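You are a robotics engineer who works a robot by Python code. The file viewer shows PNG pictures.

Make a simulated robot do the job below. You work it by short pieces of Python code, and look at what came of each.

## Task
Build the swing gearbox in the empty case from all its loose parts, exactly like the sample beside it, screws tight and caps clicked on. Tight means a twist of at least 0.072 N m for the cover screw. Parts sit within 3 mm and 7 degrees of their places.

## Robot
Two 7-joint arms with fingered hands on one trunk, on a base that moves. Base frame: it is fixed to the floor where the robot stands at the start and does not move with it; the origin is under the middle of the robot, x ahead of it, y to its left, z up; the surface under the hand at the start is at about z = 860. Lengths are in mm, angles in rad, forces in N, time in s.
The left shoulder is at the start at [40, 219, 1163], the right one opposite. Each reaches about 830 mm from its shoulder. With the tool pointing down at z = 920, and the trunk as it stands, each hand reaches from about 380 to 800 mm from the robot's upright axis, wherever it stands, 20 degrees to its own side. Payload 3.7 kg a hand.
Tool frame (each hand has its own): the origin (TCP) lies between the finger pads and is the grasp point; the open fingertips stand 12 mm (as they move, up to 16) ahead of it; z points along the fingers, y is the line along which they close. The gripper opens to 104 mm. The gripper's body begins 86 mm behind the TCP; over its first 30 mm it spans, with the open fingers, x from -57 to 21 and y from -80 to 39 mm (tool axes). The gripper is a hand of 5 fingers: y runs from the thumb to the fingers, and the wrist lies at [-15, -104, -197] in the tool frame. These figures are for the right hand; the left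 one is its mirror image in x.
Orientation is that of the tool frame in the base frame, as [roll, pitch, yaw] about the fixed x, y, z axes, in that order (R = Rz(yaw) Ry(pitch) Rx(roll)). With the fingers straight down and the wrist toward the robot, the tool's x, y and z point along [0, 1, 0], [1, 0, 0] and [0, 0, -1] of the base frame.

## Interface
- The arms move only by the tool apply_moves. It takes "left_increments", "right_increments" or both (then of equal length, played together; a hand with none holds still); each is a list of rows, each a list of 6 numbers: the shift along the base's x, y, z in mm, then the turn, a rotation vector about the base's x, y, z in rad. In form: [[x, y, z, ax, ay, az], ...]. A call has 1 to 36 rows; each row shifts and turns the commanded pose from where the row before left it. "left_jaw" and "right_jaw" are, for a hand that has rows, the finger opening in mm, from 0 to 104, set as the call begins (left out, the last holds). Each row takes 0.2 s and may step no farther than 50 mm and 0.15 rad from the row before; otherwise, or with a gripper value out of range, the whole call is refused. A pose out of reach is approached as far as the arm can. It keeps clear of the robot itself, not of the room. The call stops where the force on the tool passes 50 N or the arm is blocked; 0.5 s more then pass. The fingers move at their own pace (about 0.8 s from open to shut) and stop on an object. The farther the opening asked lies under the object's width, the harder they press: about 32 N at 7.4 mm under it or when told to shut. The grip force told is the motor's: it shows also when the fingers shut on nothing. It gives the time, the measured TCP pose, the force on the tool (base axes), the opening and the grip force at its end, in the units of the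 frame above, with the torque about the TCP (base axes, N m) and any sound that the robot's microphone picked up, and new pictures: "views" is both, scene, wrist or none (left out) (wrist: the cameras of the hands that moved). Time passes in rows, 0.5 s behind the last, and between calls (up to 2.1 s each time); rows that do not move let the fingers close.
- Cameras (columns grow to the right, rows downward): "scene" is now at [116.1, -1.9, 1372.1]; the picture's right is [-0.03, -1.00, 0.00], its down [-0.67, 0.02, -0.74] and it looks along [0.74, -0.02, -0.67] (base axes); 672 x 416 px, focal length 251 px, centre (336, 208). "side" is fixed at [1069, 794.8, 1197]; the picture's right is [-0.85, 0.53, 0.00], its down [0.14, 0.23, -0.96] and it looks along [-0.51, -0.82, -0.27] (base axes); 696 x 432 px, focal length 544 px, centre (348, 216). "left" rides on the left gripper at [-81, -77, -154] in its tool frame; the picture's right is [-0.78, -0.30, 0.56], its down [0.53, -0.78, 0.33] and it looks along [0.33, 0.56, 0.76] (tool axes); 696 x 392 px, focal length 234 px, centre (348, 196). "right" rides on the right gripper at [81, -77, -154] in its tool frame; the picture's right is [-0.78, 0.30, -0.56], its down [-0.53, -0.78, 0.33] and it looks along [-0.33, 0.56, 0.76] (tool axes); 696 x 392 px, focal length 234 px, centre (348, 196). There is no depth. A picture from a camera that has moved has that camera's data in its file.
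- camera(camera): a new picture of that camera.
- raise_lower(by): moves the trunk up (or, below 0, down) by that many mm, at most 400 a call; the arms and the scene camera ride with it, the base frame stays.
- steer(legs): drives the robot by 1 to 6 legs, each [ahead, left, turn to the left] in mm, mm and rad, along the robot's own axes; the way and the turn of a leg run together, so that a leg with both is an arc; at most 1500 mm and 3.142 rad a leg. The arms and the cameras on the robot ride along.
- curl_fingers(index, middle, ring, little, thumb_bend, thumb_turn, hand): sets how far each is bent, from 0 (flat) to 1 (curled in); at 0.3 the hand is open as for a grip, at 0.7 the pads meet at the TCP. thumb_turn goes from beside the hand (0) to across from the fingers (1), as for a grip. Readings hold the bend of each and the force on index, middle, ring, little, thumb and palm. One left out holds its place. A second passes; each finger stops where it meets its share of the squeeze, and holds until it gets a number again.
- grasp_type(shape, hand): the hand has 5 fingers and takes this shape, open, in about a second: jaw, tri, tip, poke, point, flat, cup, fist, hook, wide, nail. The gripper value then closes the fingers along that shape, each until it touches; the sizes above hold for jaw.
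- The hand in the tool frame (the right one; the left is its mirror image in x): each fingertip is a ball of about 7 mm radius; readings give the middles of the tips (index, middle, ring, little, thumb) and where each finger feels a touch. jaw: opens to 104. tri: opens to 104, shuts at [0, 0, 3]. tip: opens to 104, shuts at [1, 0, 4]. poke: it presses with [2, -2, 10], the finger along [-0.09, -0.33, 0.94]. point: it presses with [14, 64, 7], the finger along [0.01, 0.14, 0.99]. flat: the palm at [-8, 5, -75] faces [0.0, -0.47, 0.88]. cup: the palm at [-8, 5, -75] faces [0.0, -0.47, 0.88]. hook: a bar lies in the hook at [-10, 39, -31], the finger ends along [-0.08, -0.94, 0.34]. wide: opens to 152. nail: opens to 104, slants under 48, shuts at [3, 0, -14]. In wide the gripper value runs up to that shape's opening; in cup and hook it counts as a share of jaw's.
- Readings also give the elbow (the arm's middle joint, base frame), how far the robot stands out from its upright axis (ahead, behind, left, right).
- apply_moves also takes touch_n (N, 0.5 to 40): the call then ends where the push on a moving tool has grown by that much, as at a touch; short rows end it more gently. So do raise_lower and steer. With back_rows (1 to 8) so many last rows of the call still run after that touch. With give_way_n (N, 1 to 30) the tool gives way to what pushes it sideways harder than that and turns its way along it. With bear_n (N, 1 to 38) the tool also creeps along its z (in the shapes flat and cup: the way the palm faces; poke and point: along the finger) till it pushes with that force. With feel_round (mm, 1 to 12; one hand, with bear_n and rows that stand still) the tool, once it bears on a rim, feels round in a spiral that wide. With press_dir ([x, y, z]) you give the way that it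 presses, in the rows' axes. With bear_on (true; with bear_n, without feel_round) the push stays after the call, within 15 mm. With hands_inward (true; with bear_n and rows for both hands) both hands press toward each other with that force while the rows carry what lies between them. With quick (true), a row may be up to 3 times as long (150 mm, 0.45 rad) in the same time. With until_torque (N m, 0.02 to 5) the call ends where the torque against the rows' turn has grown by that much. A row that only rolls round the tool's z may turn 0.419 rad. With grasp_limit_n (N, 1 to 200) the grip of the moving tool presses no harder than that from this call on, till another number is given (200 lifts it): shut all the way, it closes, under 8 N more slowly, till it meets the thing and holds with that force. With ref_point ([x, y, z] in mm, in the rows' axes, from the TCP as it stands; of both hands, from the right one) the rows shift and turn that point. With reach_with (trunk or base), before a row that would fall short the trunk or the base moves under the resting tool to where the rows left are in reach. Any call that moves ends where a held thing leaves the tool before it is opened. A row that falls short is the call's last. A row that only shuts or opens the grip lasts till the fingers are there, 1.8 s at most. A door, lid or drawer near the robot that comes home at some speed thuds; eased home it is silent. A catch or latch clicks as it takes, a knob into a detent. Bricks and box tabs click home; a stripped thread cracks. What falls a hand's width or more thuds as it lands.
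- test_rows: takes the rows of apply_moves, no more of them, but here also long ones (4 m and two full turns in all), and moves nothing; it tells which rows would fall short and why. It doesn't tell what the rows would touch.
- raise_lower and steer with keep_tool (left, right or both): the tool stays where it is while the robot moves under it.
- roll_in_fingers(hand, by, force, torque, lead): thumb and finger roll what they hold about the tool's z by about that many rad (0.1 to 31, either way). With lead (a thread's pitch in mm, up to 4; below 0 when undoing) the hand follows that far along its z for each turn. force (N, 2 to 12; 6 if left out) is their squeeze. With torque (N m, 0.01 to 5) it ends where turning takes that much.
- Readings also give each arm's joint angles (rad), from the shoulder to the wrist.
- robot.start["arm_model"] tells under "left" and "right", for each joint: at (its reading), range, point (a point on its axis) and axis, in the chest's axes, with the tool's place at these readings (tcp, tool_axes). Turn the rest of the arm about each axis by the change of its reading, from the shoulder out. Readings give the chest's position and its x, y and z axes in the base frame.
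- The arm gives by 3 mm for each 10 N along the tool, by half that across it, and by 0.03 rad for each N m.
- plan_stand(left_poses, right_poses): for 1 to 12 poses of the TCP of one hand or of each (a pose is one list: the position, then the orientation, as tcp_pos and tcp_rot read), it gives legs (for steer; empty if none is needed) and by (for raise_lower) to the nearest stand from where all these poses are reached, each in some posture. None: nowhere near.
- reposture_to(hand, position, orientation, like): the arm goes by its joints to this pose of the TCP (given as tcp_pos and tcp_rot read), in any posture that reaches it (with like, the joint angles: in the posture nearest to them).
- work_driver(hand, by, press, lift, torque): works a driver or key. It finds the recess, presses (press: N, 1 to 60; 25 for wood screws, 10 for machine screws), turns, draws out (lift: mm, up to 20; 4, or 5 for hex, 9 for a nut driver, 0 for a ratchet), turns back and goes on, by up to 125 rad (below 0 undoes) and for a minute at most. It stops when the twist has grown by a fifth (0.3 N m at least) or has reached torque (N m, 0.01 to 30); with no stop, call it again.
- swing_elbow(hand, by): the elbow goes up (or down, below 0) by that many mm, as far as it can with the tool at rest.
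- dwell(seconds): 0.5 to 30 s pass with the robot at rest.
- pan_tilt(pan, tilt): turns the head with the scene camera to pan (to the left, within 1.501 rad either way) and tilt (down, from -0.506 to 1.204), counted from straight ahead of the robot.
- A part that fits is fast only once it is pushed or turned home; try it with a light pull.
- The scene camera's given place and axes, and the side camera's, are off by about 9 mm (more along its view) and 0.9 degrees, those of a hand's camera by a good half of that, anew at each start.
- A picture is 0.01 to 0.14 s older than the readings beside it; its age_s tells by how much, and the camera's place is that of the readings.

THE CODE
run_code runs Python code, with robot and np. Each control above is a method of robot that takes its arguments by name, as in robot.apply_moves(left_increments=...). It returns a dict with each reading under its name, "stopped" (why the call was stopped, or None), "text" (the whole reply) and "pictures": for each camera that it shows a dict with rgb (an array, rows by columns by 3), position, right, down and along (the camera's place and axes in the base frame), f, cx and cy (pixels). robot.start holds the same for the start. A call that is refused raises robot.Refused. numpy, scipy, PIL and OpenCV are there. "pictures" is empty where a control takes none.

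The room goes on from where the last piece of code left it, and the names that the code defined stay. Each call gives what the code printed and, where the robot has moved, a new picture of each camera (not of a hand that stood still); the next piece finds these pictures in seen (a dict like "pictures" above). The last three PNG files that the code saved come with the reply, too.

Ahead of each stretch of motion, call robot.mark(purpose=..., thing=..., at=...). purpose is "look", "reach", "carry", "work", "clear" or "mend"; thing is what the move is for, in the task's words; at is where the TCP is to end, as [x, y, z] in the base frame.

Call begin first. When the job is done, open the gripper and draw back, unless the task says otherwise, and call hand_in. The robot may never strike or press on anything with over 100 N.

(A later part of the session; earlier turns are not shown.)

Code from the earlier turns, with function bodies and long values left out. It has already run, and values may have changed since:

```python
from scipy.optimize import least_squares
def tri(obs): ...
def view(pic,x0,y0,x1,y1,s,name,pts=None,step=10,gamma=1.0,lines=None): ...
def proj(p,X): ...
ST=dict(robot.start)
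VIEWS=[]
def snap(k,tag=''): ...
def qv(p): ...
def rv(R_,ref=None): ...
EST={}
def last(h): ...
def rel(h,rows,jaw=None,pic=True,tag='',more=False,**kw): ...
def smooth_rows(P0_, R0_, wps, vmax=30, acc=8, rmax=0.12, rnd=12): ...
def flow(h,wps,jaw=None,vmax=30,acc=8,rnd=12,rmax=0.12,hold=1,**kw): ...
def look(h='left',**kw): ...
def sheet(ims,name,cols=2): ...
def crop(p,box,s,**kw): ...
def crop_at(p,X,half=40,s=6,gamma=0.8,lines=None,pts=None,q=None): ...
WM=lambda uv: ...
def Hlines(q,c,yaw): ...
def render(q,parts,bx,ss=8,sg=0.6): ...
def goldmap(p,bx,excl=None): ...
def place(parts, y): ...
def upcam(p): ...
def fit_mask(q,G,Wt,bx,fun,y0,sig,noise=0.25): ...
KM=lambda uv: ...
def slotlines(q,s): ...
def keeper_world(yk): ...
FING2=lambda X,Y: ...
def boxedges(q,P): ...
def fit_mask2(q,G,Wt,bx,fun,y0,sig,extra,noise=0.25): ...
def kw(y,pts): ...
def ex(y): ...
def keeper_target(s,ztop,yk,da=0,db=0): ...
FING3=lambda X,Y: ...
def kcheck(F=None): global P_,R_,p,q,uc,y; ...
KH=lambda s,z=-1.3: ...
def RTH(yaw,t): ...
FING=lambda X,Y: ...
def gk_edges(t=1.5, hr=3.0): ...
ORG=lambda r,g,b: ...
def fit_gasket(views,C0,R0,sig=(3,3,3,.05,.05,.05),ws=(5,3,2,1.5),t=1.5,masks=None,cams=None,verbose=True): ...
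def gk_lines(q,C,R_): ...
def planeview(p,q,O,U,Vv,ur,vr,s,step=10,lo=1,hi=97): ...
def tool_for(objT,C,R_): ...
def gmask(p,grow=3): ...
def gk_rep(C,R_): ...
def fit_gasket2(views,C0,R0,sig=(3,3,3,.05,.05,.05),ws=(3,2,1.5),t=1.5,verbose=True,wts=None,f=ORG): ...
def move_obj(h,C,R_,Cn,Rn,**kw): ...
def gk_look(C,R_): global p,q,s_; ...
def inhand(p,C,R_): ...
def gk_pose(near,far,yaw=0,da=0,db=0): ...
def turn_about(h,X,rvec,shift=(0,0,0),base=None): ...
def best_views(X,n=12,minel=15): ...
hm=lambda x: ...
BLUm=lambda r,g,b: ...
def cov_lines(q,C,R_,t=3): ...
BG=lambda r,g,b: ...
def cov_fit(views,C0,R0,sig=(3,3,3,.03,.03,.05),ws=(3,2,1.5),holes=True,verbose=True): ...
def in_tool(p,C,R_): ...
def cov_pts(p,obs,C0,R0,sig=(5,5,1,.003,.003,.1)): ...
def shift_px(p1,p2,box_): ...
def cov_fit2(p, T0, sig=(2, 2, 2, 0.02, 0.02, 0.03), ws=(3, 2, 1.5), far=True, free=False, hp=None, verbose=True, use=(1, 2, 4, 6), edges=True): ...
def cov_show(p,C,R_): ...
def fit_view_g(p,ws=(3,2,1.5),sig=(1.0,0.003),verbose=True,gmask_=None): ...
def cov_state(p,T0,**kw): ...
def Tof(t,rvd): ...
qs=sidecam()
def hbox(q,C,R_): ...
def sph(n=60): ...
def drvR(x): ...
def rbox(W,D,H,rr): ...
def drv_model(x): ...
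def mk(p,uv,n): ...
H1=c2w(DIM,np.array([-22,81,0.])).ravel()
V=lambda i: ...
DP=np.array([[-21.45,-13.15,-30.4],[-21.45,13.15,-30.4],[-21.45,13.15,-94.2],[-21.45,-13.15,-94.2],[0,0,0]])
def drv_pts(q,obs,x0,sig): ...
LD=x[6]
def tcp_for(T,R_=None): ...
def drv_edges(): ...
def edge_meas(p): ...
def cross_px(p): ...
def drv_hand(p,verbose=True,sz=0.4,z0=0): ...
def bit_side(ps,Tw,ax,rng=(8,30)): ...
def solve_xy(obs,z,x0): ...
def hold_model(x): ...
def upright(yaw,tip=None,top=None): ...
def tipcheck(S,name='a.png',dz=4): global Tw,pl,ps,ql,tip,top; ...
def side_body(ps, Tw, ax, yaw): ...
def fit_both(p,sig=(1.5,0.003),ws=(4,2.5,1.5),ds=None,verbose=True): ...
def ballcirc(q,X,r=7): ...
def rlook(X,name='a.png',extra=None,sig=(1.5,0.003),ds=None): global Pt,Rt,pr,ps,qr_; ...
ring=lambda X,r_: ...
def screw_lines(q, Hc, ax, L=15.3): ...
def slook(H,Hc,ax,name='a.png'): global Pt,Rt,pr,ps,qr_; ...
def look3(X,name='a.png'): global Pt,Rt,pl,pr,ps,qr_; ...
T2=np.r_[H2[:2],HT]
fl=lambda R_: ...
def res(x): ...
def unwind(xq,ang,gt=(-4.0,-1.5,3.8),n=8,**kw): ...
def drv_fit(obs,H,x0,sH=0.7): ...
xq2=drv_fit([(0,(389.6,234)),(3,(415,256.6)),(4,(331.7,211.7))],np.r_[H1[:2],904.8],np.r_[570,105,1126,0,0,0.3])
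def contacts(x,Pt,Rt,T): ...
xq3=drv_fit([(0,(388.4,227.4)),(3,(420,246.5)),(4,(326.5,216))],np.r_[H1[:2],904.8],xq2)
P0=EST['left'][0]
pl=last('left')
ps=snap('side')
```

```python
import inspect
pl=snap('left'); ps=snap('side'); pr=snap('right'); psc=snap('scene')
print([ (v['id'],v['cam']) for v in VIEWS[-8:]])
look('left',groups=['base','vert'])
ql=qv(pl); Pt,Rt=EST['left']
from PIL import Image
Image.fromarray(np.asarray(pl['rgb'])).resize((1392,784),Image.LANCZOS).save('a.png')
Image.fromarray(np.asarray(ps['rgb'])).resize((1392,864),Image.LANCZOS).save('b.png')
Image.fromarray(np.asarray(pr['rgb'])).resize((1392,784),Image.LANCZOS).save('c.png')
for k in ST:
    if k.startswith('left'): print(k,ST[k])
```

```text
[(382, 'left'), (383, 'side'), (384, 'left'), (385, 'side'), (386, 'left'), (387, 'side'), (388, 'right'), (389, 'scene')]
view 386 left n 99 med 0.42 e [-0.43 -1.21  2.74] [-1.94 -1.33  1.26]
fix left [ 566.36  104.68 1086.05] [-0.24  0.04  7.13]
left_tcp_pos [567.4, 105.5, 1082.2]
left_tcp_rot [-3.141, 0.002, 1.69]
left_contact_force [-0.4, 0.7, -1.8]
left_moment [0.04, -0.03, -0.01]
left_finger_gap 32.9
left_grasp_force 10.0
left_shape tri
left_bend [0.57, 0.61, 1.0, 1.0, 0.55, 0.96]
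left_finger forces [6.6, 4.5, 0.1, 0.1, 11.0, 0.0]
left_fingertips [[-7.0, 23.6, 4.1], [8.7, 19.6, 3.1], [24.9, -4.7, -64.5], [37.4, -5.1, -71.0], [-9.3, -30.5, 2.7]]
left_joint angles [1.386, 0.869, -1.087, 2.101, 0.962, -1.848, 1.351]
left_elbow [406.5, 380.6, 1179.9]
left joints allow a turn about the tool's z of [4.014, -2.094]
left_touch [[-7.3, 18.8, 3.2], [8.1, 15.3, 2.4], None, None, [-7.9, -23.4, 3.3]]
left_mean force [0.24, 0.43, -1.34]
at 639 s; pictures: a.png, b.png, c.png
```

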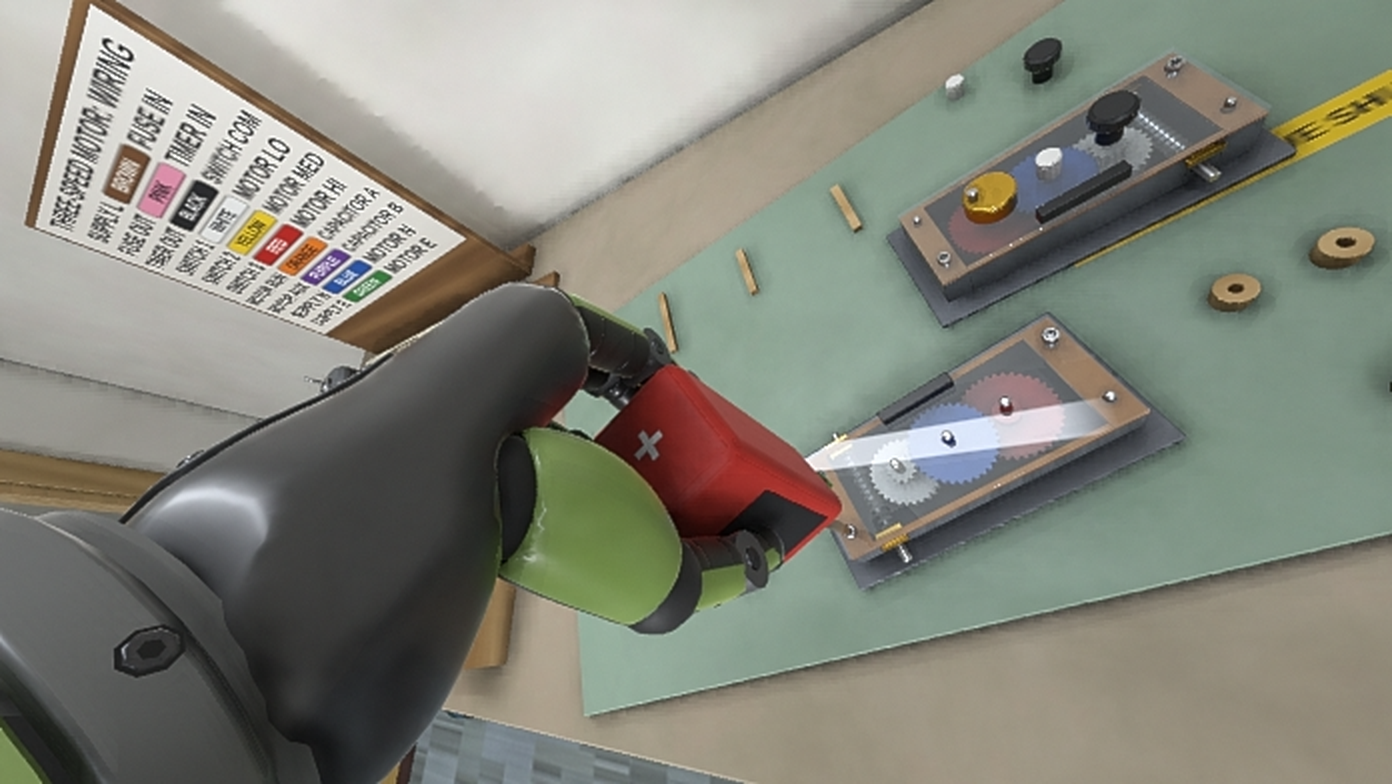

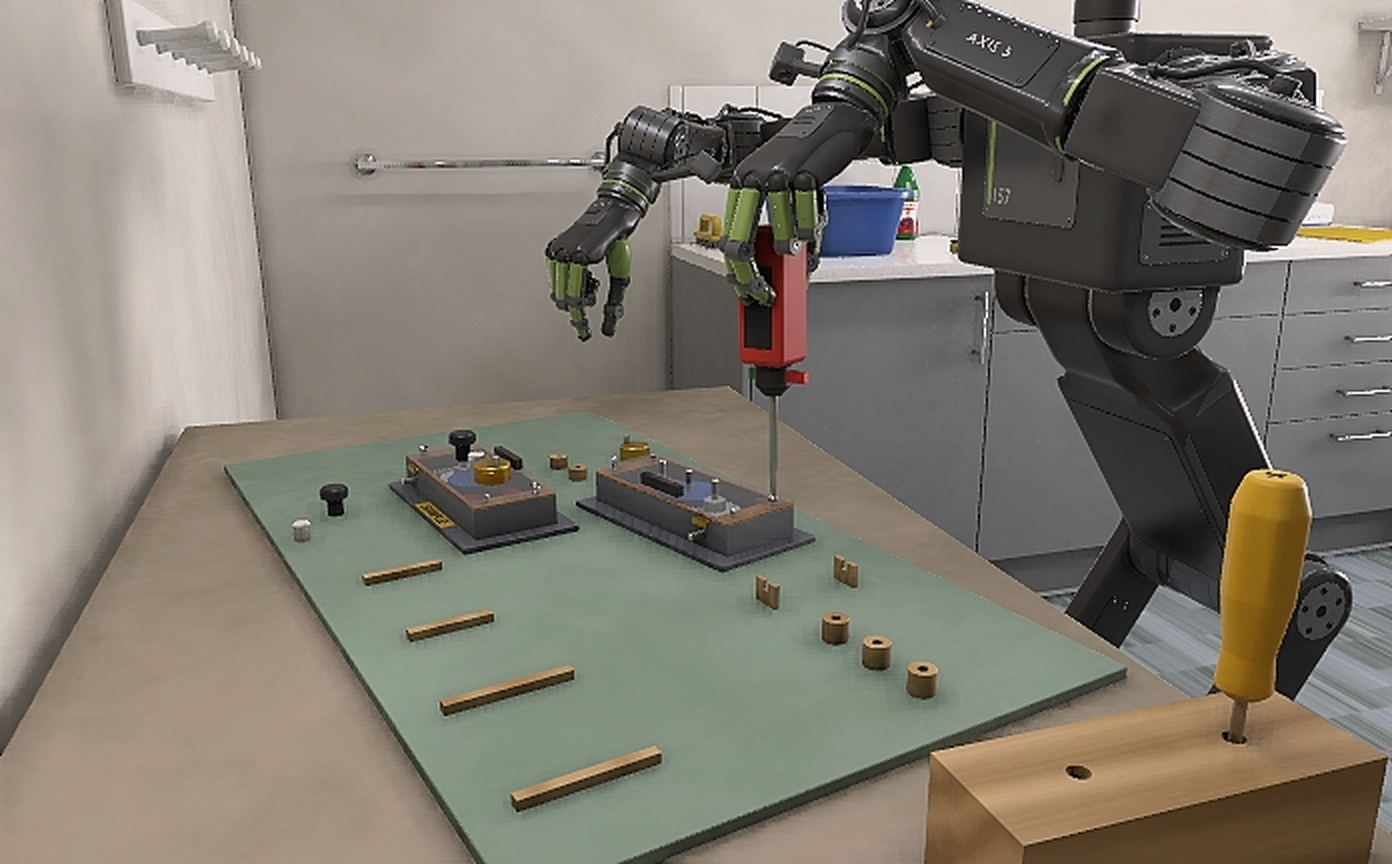

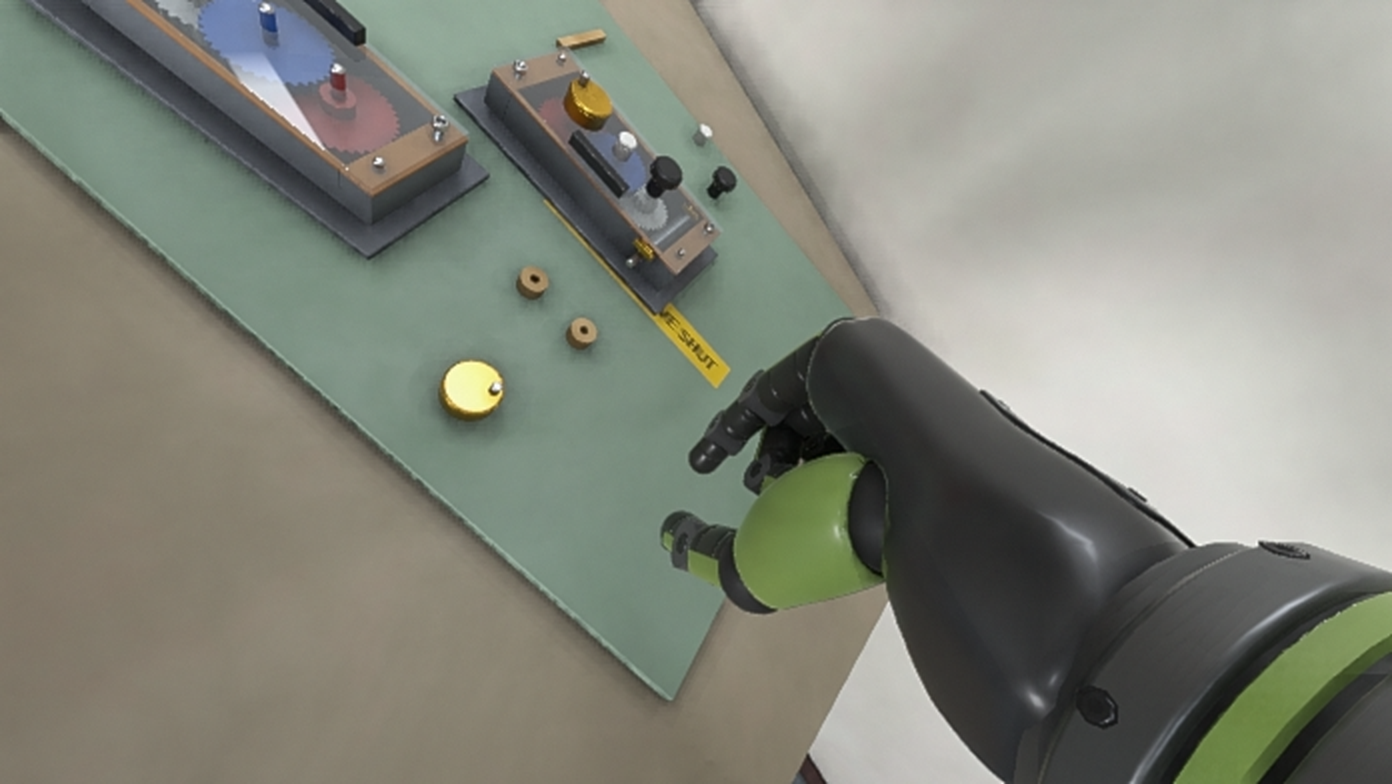

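```python
robot.mark(purpose='carry',thing='driver',at=[566,105,1112])
r=rel('left',[[0,0,3],[0,0,6],[0,0,9],[0,0,7],[0,0,3],[0,0,0]],jaw=0,grasp_limit_n=15,more=True)
pl=last('left'); ps=snap('side'); look('left',groups=['base','vert']); ql=qv(pl); Pt,Rt=EST['left']
sheet([crop(pl,(280,160,440,300),6,gamma=0.8),crop(ps,(330,100,450,270),5,gamma=0.8)],'a.png',2)
```

```text
left t 641.3 stop None tcp [ 568.8  109.  1109. ] rot [-0.06  0.09  6.83] F [-0.8, -0.4, -3.8] M [0.0, -0.03, -0.02] gap 32.0 grip 15.4 ff [9.0, 5.6, 0.0, 0.1, 14.7, 0.0] tips [-7.1, 23.5, 4.8] [-14.1, -28.8, 2.9]
  tips [[-7.1, 23.5, 4.8], [8.4, 18.2, 2.7], [24.9, -4.7, -64.5], [37.4, -5.1, -71.0], [-14.1, -28.8, 2.9]] q [1.471, 0.874, -1.114, 2.077, 1.026, -1.85, 1.34]
  extra {'left_touch': [[-7.4, 19.8, 5.0], [7.1, 14.1, 3.5], None, None, [-11.2, -24.0, 3.3]]}
   est [ 568.46  107.78 1109.02] [-0.14  0.1   6.87] cmd [ 566.36  104.68 1114.05]
view 390 left n 98 med 0.53 e [-0.46 -0.25  4.25] [-0.45 -1.5   1.27]
fix left [ 567.79  106.33 1113.35] [-0.25  0.02  6.99]
at 641 s; pictures: scene, left, side, a.png
```

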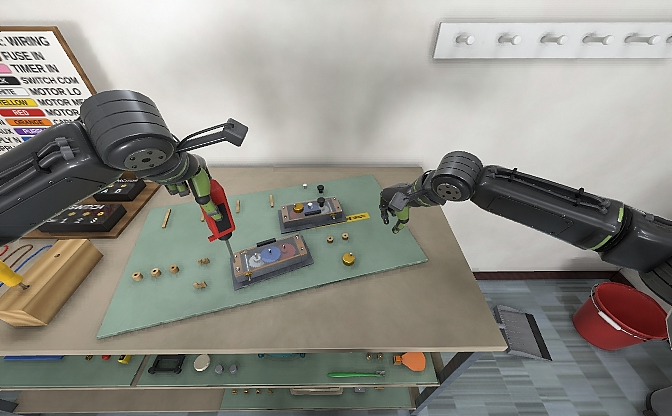

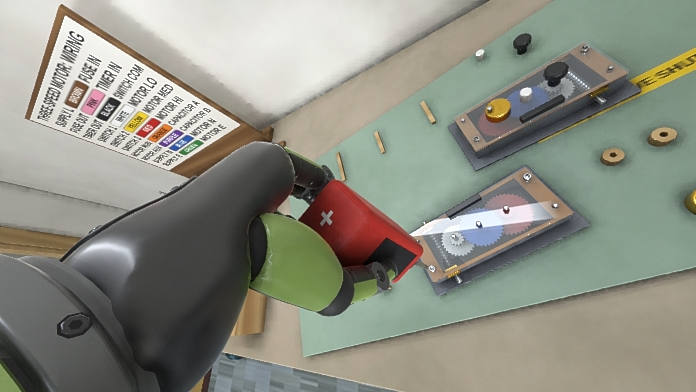

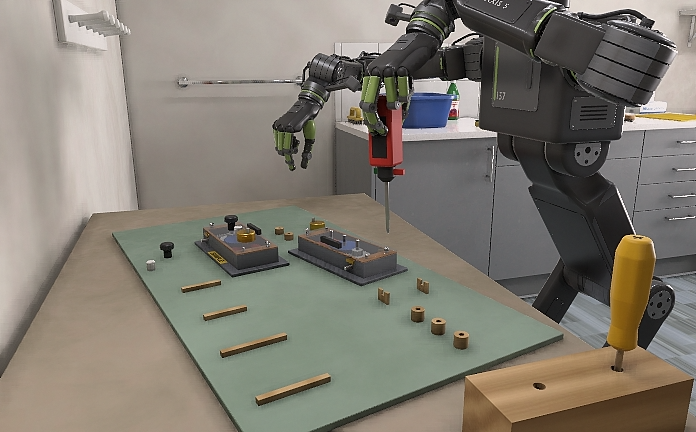

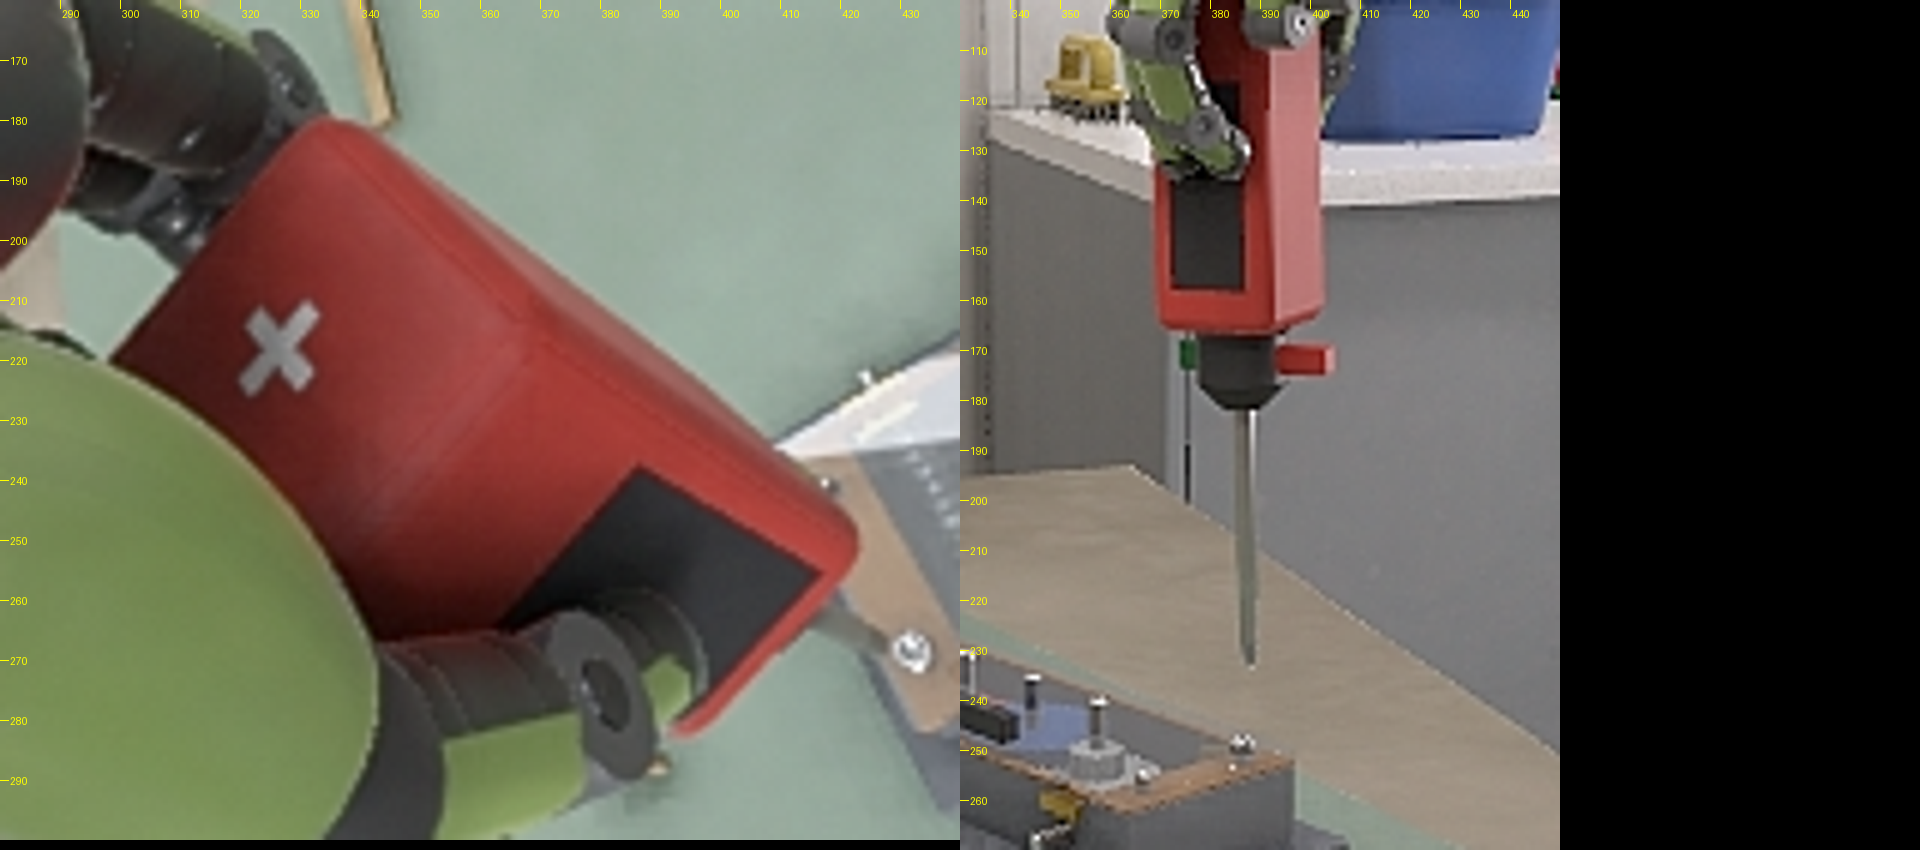

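```python
sheet([crop(pl,(400,245,445,285),20,gamma=0.8),crop(ps,(370,215,410,255),20,gamma=0.8)],'a.png',2)
def drv_fit2(obs,sobs,x0,LDr=LD-1.7,verbose=True):
    # obs: left camera [(point in driver frame, px)], sobs: side camera
    def res(x):
        R_=drvR(x); f=lambda P_: np.array(P_,float)@R_.T+x[:3]
        r=[(proj(ql,f([p_]))[0]-o_)/s_ for p_,o_,s_ in obs]+[(proj(qs,f([p_]))[0]-o_)/np.array(s_) for p_,o_,s_ in sobs]
        return np.concatenate(r)
    o=least_squares(res,x0,x_scale=[1,1,1,.01,.01,.01]); x=o.x; R_=drvR(x)
    tipw=x[:3]-LDr*R_[:,2]; top=Rt.T@(x[:3]-Pt); tip=Rt.T@(tipw-Pt)
    if verbose: print('top',x[:3],'ang',np.degrees(x[3:]),'res',o.fun.round(1),'\n tip world',tipw,'in tool top',top,'tip',tip,'twist',np.degrees(x[5])-rv(Rt)[2])
    return x,tip,top
LR=LD-1.7
x0=np.r_[Pt+[0,0,46],0,0,np.radians(26)]
xd,tip,top=drv_fit2([(DP[0],(386.5,237.3),.5),(DP[3],(417.2,255.6),.5),(DP[4],(326.5,218.0),.5)],[([0,0,-LR],(388.2,233.3),(.3,.6))],x0)
print(proj(ql,(xd[:3]-LR*drvR(xd)[:,2])[None]))
```

```text
top [ 570.49   95.64 1156.05] ang [ 1.83  1.49 27.06] res [-1.2  0.1  0.1 -0.5  1.2  0.3  0.1 -1.1] 
 tip world [564.78 102.67 936.58] in tool top [-11.13   1.36 -42.66] tip [ -2.49  -3.34 176.78] twist 20.070033666176403
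[[428.21 268.33]]
at 641 s; pictures: a.png
```

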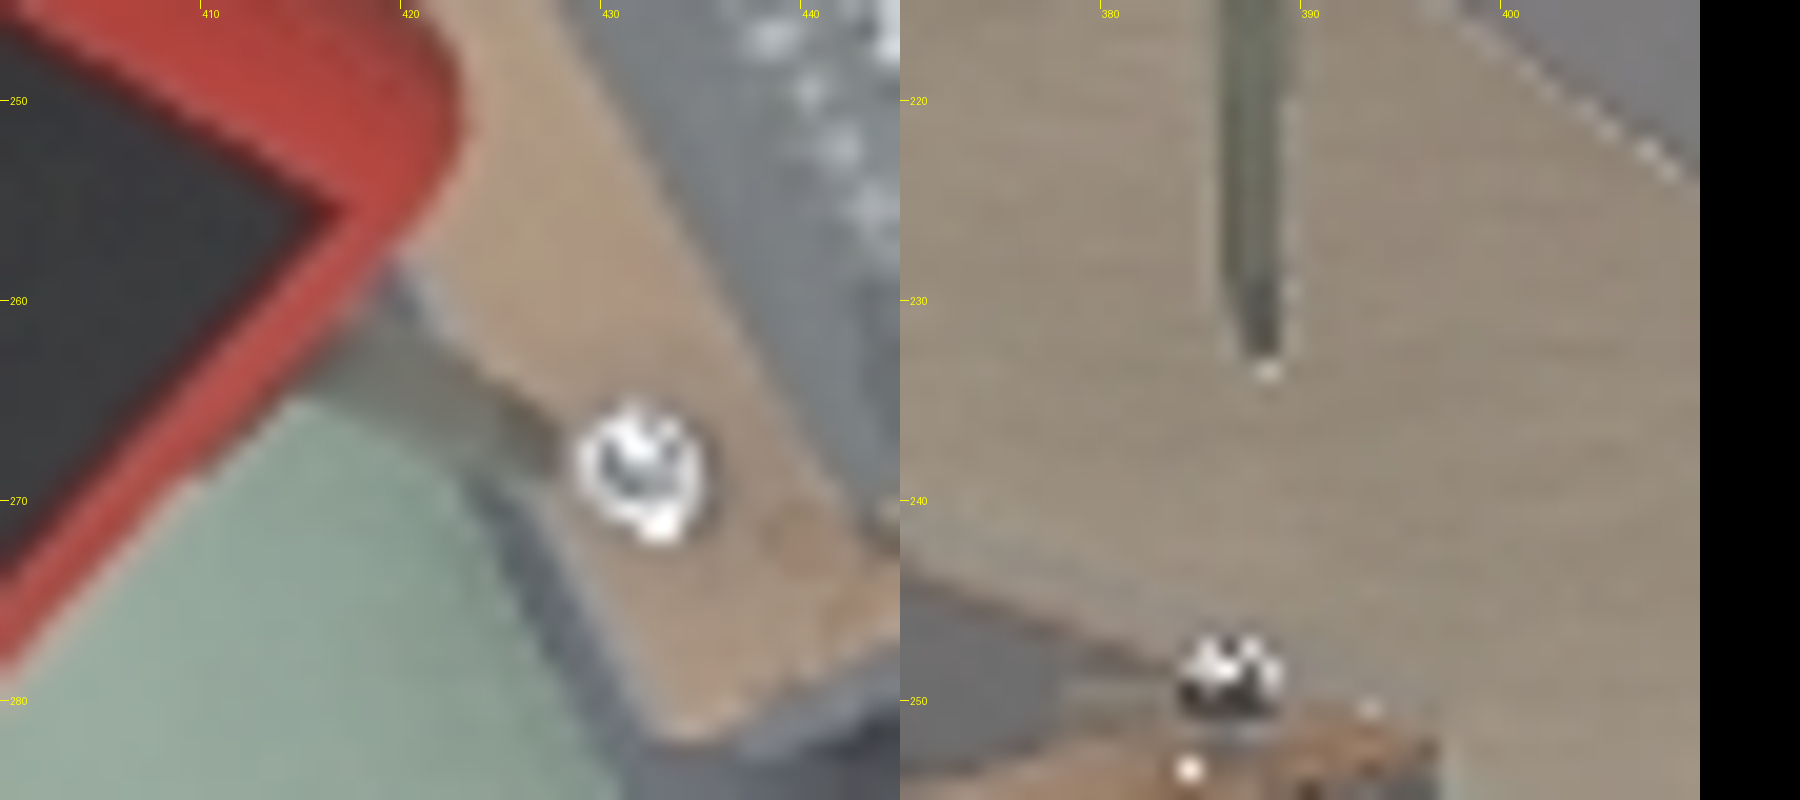

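```python
xd,tip,top=drv_fit2([(DP[0],(386.5,237.3),.5),(DP[3],(417.2,255.6),.5),(DP[4],(326.5,218.0),.5),([0,0,-LR],(428.6,268.3),.5)],[([0,0,-LR],(388.3,233.6),(.3,.6)),([0,0,-LR+82],(387.1,182),(.3,5))],x0)
TIP=tip.copy(); TOP=top.copy()
top_pred=np.array([-3.5,-1.0,-43.])
RS=upright(-35,TIP,top_pred); print(rv(RS))
Pg=tcp_for(T2+[0,0,7],RS); print(Pg)
P0,R0=EST['left']
rows=smooth_rows(P0,R0,[(Pg+[0,0,14],RS),(Pg,RS)],28,7,0.12,10)
t=robot.test_rows(left_increments=rows); print(len(rows),t['text'][:300])
```

```text
top [ 570.73   95.9  1155.6 ] ang [ 1.71  1.6  27.07] res [-1.4  0.   0.2 -0.4  1.3  0.3 -0.2  0.3 -0.1 -1.2 -0.   0.3] 
 tip world [564.58 102.47 936.13] in tool top [-10.9    1.63 -42.21] tip [ -2.66  -3.55 177.23] twist 20.081162985774988
[ -0.41  -0.58 -35.  ]
[ 637.31  -48.23 1100.15]
10 every row is in reach
left fingertips at the last pose, as now bent (base frame): [[654.0, -65.0, 1091.0], [658.0, -50.0, 1093.0], [649.0, -23.0, 1160.0], [655.0, -13.0, 1166.0], [607.0, -41.0, 1092.0]]
at 641 s; pictures: scene, side
```

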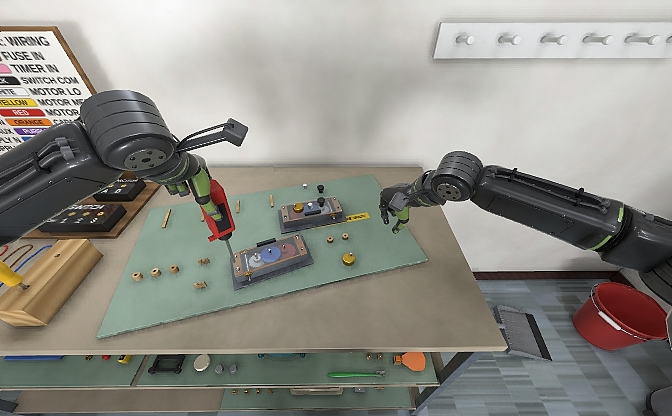

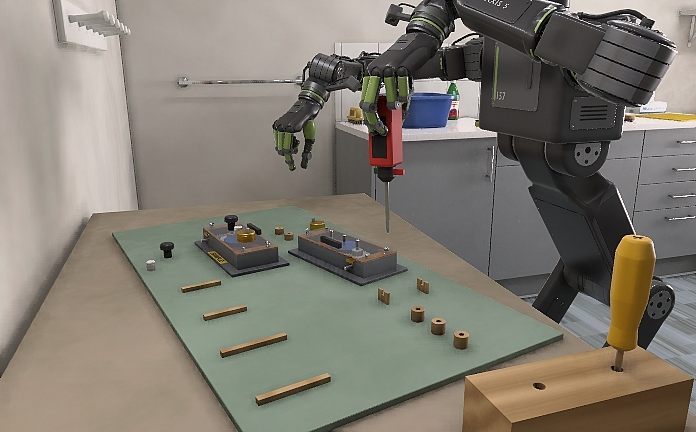

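```python
robot.mark(purpose='carry',thing='driver',at=[float(v) for v in Pg])
r=flow('left',[(Pg+[0,0,14],RS),(Pg,RS)],vmax=24,acc=6,rnd=10,rmax=0.11,more=True)
pl=last('left'); ps=snap('side'); pr=snap('right'); look('left',groups=['base','vert']); ql=qv(pl); Pt,Rt=EST['left']
Tw=Pt+Rt@TIP; print(Tw,Tw-T2)
sheet([crop(pl,(300,190,450,300),6,gamma=0.8),crop_at(pl,T2+[0,0,4],18,22,pts=proj(ql,np.array([Tw,T2]))),crop_at(ps,T2+[0,0,8],18,22,q=qs,pts=proj(qs,np.array([Tw,T2]))),crop_at(pr,T2+[0,0,8],18,22,pts=proj(qv(pr),np.array([Tw,T2])))],'a.png',2)
```

```text
rows 12
left t 643.9 stop None tcp [ 638.8  -47.9 1095.8] rot [ -0.17  -0.35 -35.22] F [-0.1, 0.0, -2.6] M [0.02, -0.03, -0.03] gap 32.1 grip 14.4 ff [9.3, 5.6, 0.0, 0.0, 14.8, 0.1] tips [-7.1, 23.5, 4.8] [-14.1, -28.8, 2.9]
  tips [[-7.1, 23.5, 4.8], [8.8, 18.4, 3.2], [24.9, -4.7, -64.5], [37.4, -5.1, -71.0], [-14.1, -28.8, 2.9]] q [1.482, 0.531, -1.162, 1.571, 1.114, -1.391, 0.593]
  extra {'left_touch': [[-7.6, 18.9, 4.3], [7.8, 12.5, 2.9], None, None, [-11.8, -23.8, 3.5]]}
   est [ 639.09  -48.26 1096.32] [ -0.12  -0.41 -35.12] cmd [ 637.31  -48.23 1100.15]
view 392 left n 68 med 0.23 e [ 0.06 -0.12  0.42] [ 0.12 -0.29  1.  ]
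fix left [ 639.46  -48.62 1097.3 ] [ -0.06  -0.49 -34.96]
[636.38 -49.39 920.05] [2.21 0.71 4.15]
at 644 s; pictures: scene, left, side, a.png
```

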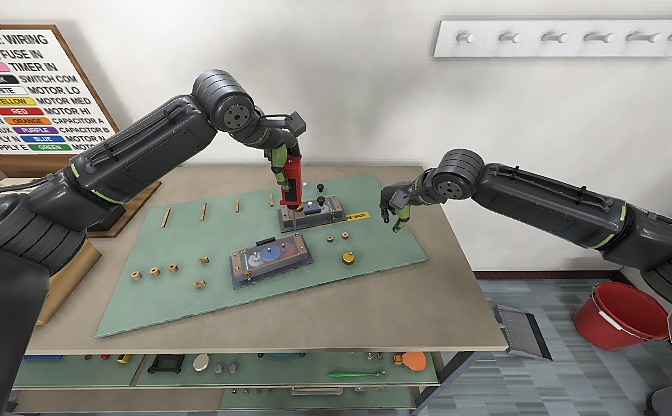

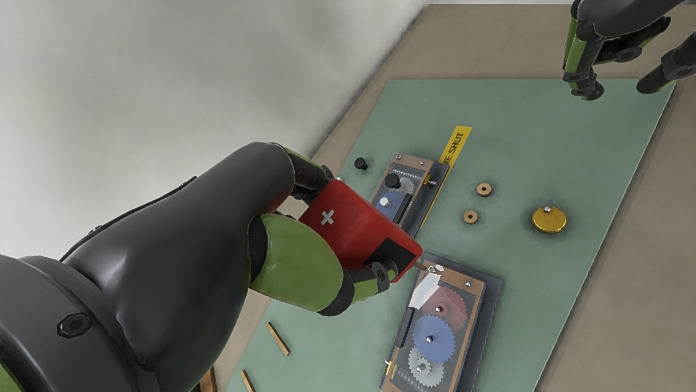

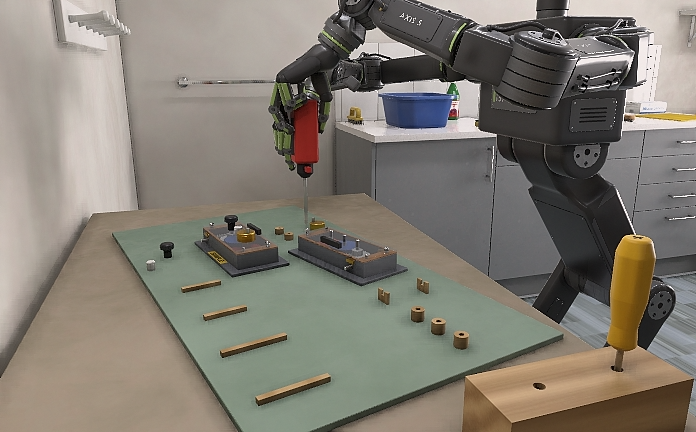

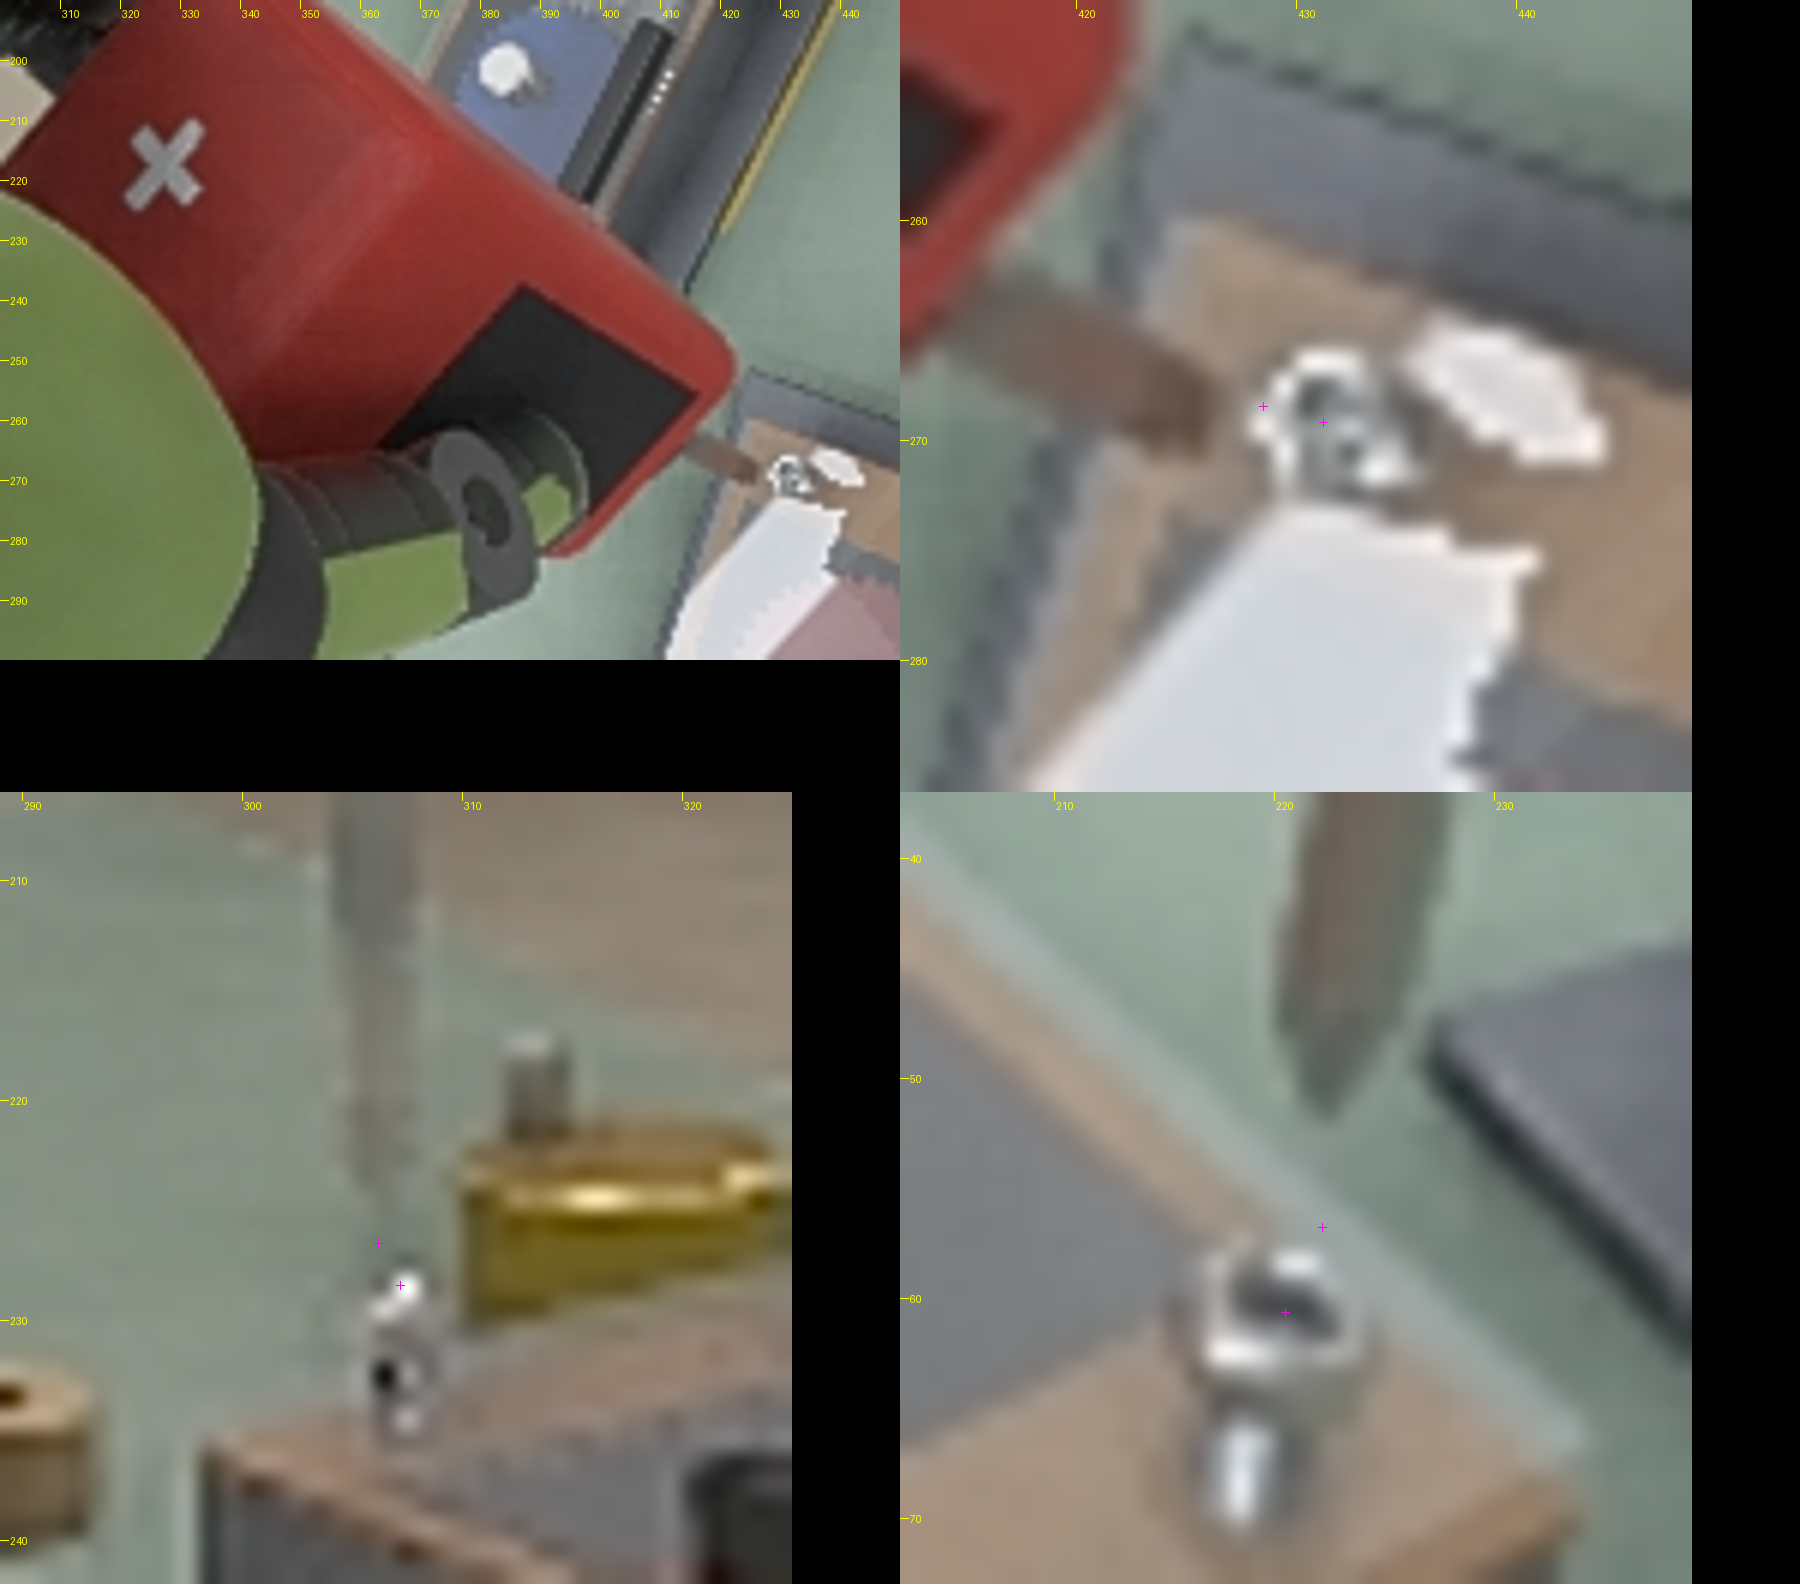

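```python
qr=fit_both(pr)
A=tri([(qr,222.3,52.1),(qs,305.9,224.6),(ql,426.8,268.9)]); B=tri([(qr,220.3,60.2),(qs,307.2,228.5),(ql,431.2,268.8)])
print(A,B)
A_=A[0] if isinstance(A,tuple) else A; B_=B[0] if isinstance(B,tuple) else B
print(A_-B_, Rt.T@(A_-Pt))
```

```text
view 394 n [54, 67] med 0.39 e [-1.38  0.48  3.19] [-12.66  -2.74   4.82]
(array([637.22, -48.03, 924.26]), [[0.0, 0.3], [0.2, -0.1], [-0.3, -0.2]]) (array([634.23, -50.23, 915.96]), [[0.2, 0.2], [-0.1, -0.1], [0.0, 0.3]])
[2.99 2.2  8.31] [ -1.06  -3.62 173.  ]
at 644 s; pictures: none, as the robot has not moved
```

```python
S2=B_.copy()
robot.mark(purpose='reach',thing='cover screw',at=[636.4,-50.8,1092])
r=rel('left',[[-1.8,-1.3,-2],[-1.2,-0.9,-2.5],[0,0,0]])
def see3():
    global pl,ps,pr,ql
    pl=last('left'); ps=snap('side'); pr=snap('right'); look('left',groups=['base','vert']); ql=qv(pl)
    up=np.array([S2,S2+[0,0,4],S2+[0,0,8]])
    sheet([crop_at(pl,S2+[0,0,4],16,20,pts=proj(ql,up)),crop_at(ps,S2+[0,0,4],16,20,q=qs,pts=proj(qs,up)),crop_at(pr,S2+[0,0,4],16,20,q=qr,pts=proj(qr,up))],'a.png',3)
see3()
```

```text
left t 644.7 stop None tcp [ 635.7  -50.5 1091.1] rot [ -0.08  -0.44 -34.94] F [0.8, 0.6, -2.7] M [0.04, -0.03, 0.0] gap 32.1 grip 15.2 ff [9.4, 5.5, 0.0, 0.0, 14.8, 0.0] tips [-7.1, 23.5, 4.8] [-14.1, -28.8, 2.9]
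  extra {'left_touch': [[-8.2, 18.5, 4.9], [7.9, 13.1, 3.2], None, None, [-12.1, -24.0, 3.3]]}
   est [ 636.09  -50.78 1092.21] [ -0.07  -0.45 -34.96] cmd [ 636.46  -50.82 1092.8 ]
view 395 left n 76 med 0.41 e [ 0.1  -0.12  0.66] [ 0.43 -0.45 -1.12]
fix left [ 636.19  -51.18 1093.24] [ -0.03  -0.42 -35.02]
at 645 s; pictures: scene, left, side, a.png
```

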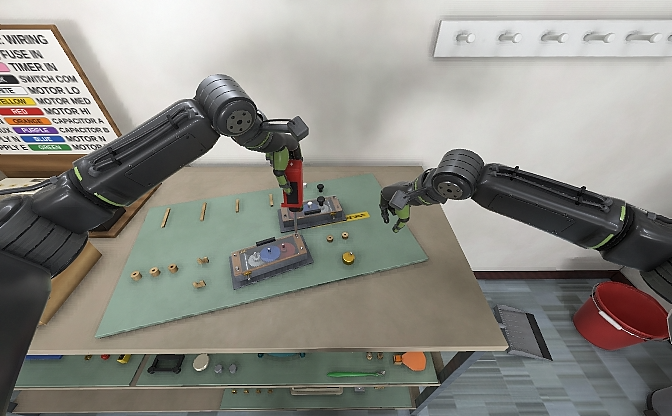

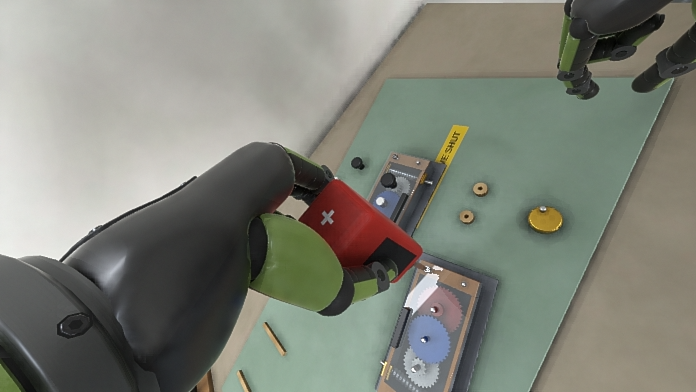

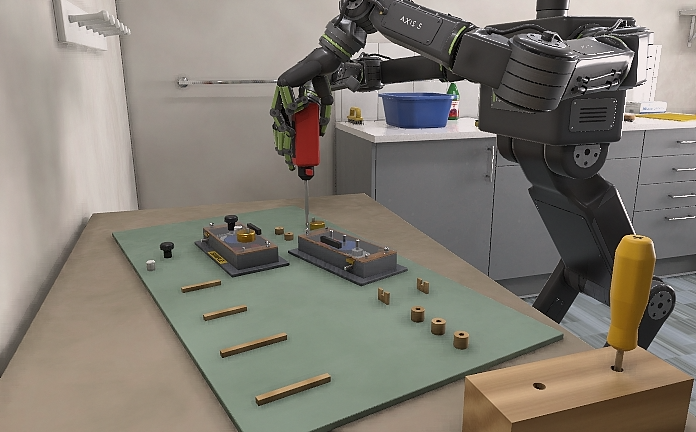

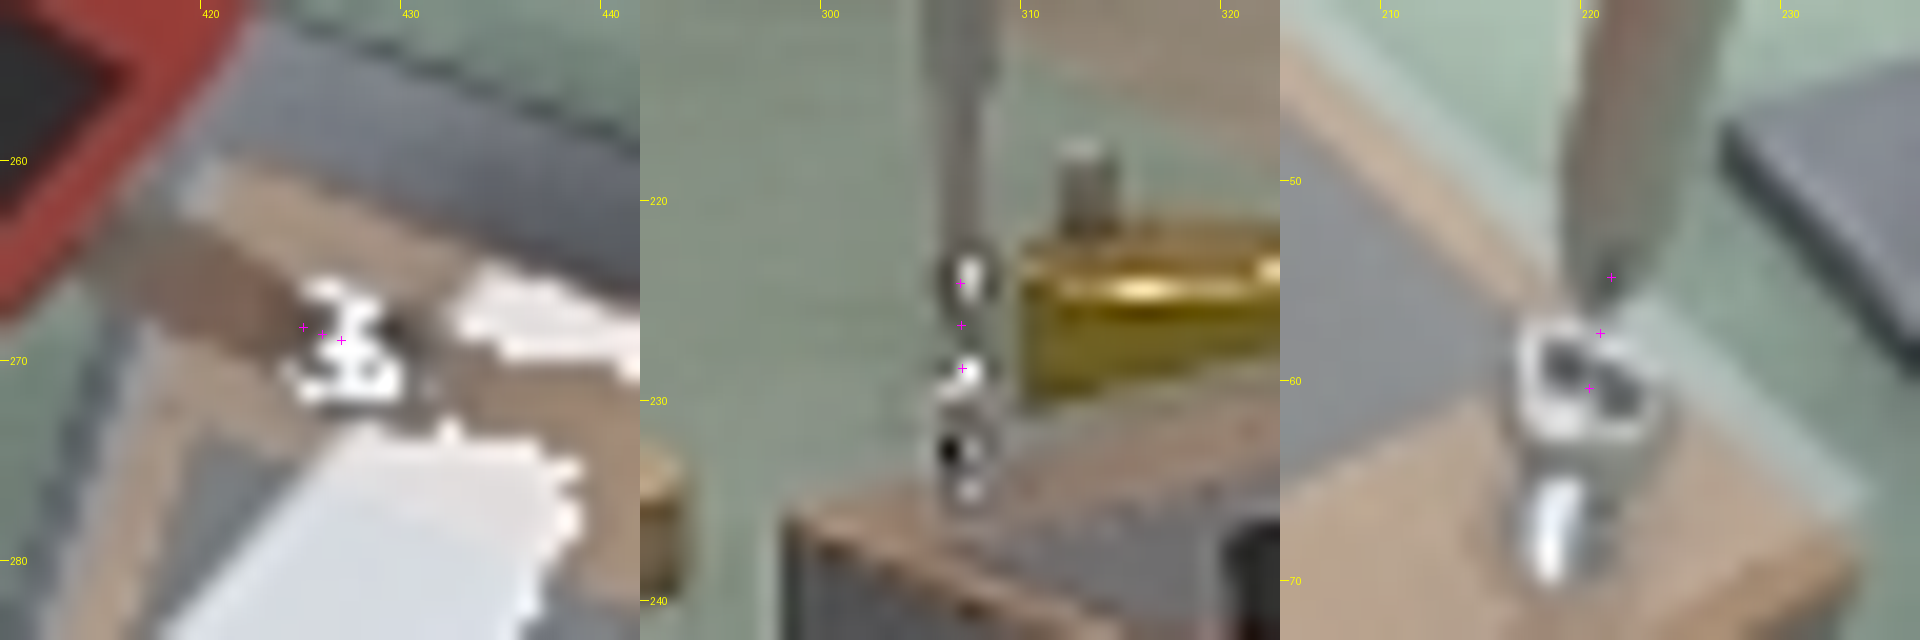

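```python
r=rel('left',[[0,0,-2],[0,0,-1.5],[0,0,-1.2],[0,0,-1],[0,0,-1],[0,0,-1],[0,0,-0.8]],touch_n=2.2,more=True)
see3()
```

```text
left t 646.5 stop stopped in row 6 (left hand): the force on the tool changed by as much as was asked; the commanded pose now lies on the row's line, as far along as the tool got tcp [ 634.8  -50.8 1086.3] rot [ -0.19  -0.4  -34.94] F [-0.3, 0.2, -2.0] M [0.03, -0.02, 0.0] gap 32.1 grip 14.8 ff [10.1, 4.7, 0.0, 0.1, 14.7, 0.1] tips [-6.0, 22.8, 4.4] [-14.1, -28.8, 2.9]
  tips [[-6.0, 22.8, 4.4], [11.2, 18.2, 3.2], [24.9, -4.7, -64.5], [37.4, -5.1, -71.0], [-14.1, -28.8, 2.9]] q [1.461, 0.531, -1.168, 1.59, 1.094, -1.381, 0.611]
  extra {'left_touch': [[-8.2, 19.1, 5.1], [7.5, 13.5, 2.8], None, None, [-13.3, -24.5, 3.0]], 'stopped in row 6 (left hand)': "the force on the tool changed by as much as was asked; the commanded pose now lies on the row's line, as far along as the tool got"}
   est [ 635.21  -51.04 1086.5 ] [ -0.13  -0.34 -34.98] cmd [ 636.19  -51.18 1084.74]
view 398 left n 74 med 0.46 e [ 0.75 -0.23  0.3 ] [ 0.26 -1.07 -0.98]
fix left [ 636.54  -51.57 1087.11] [ -0.04  -0.34 -35.08]
at 646 s; pictures: scene, left, side, a.png
```

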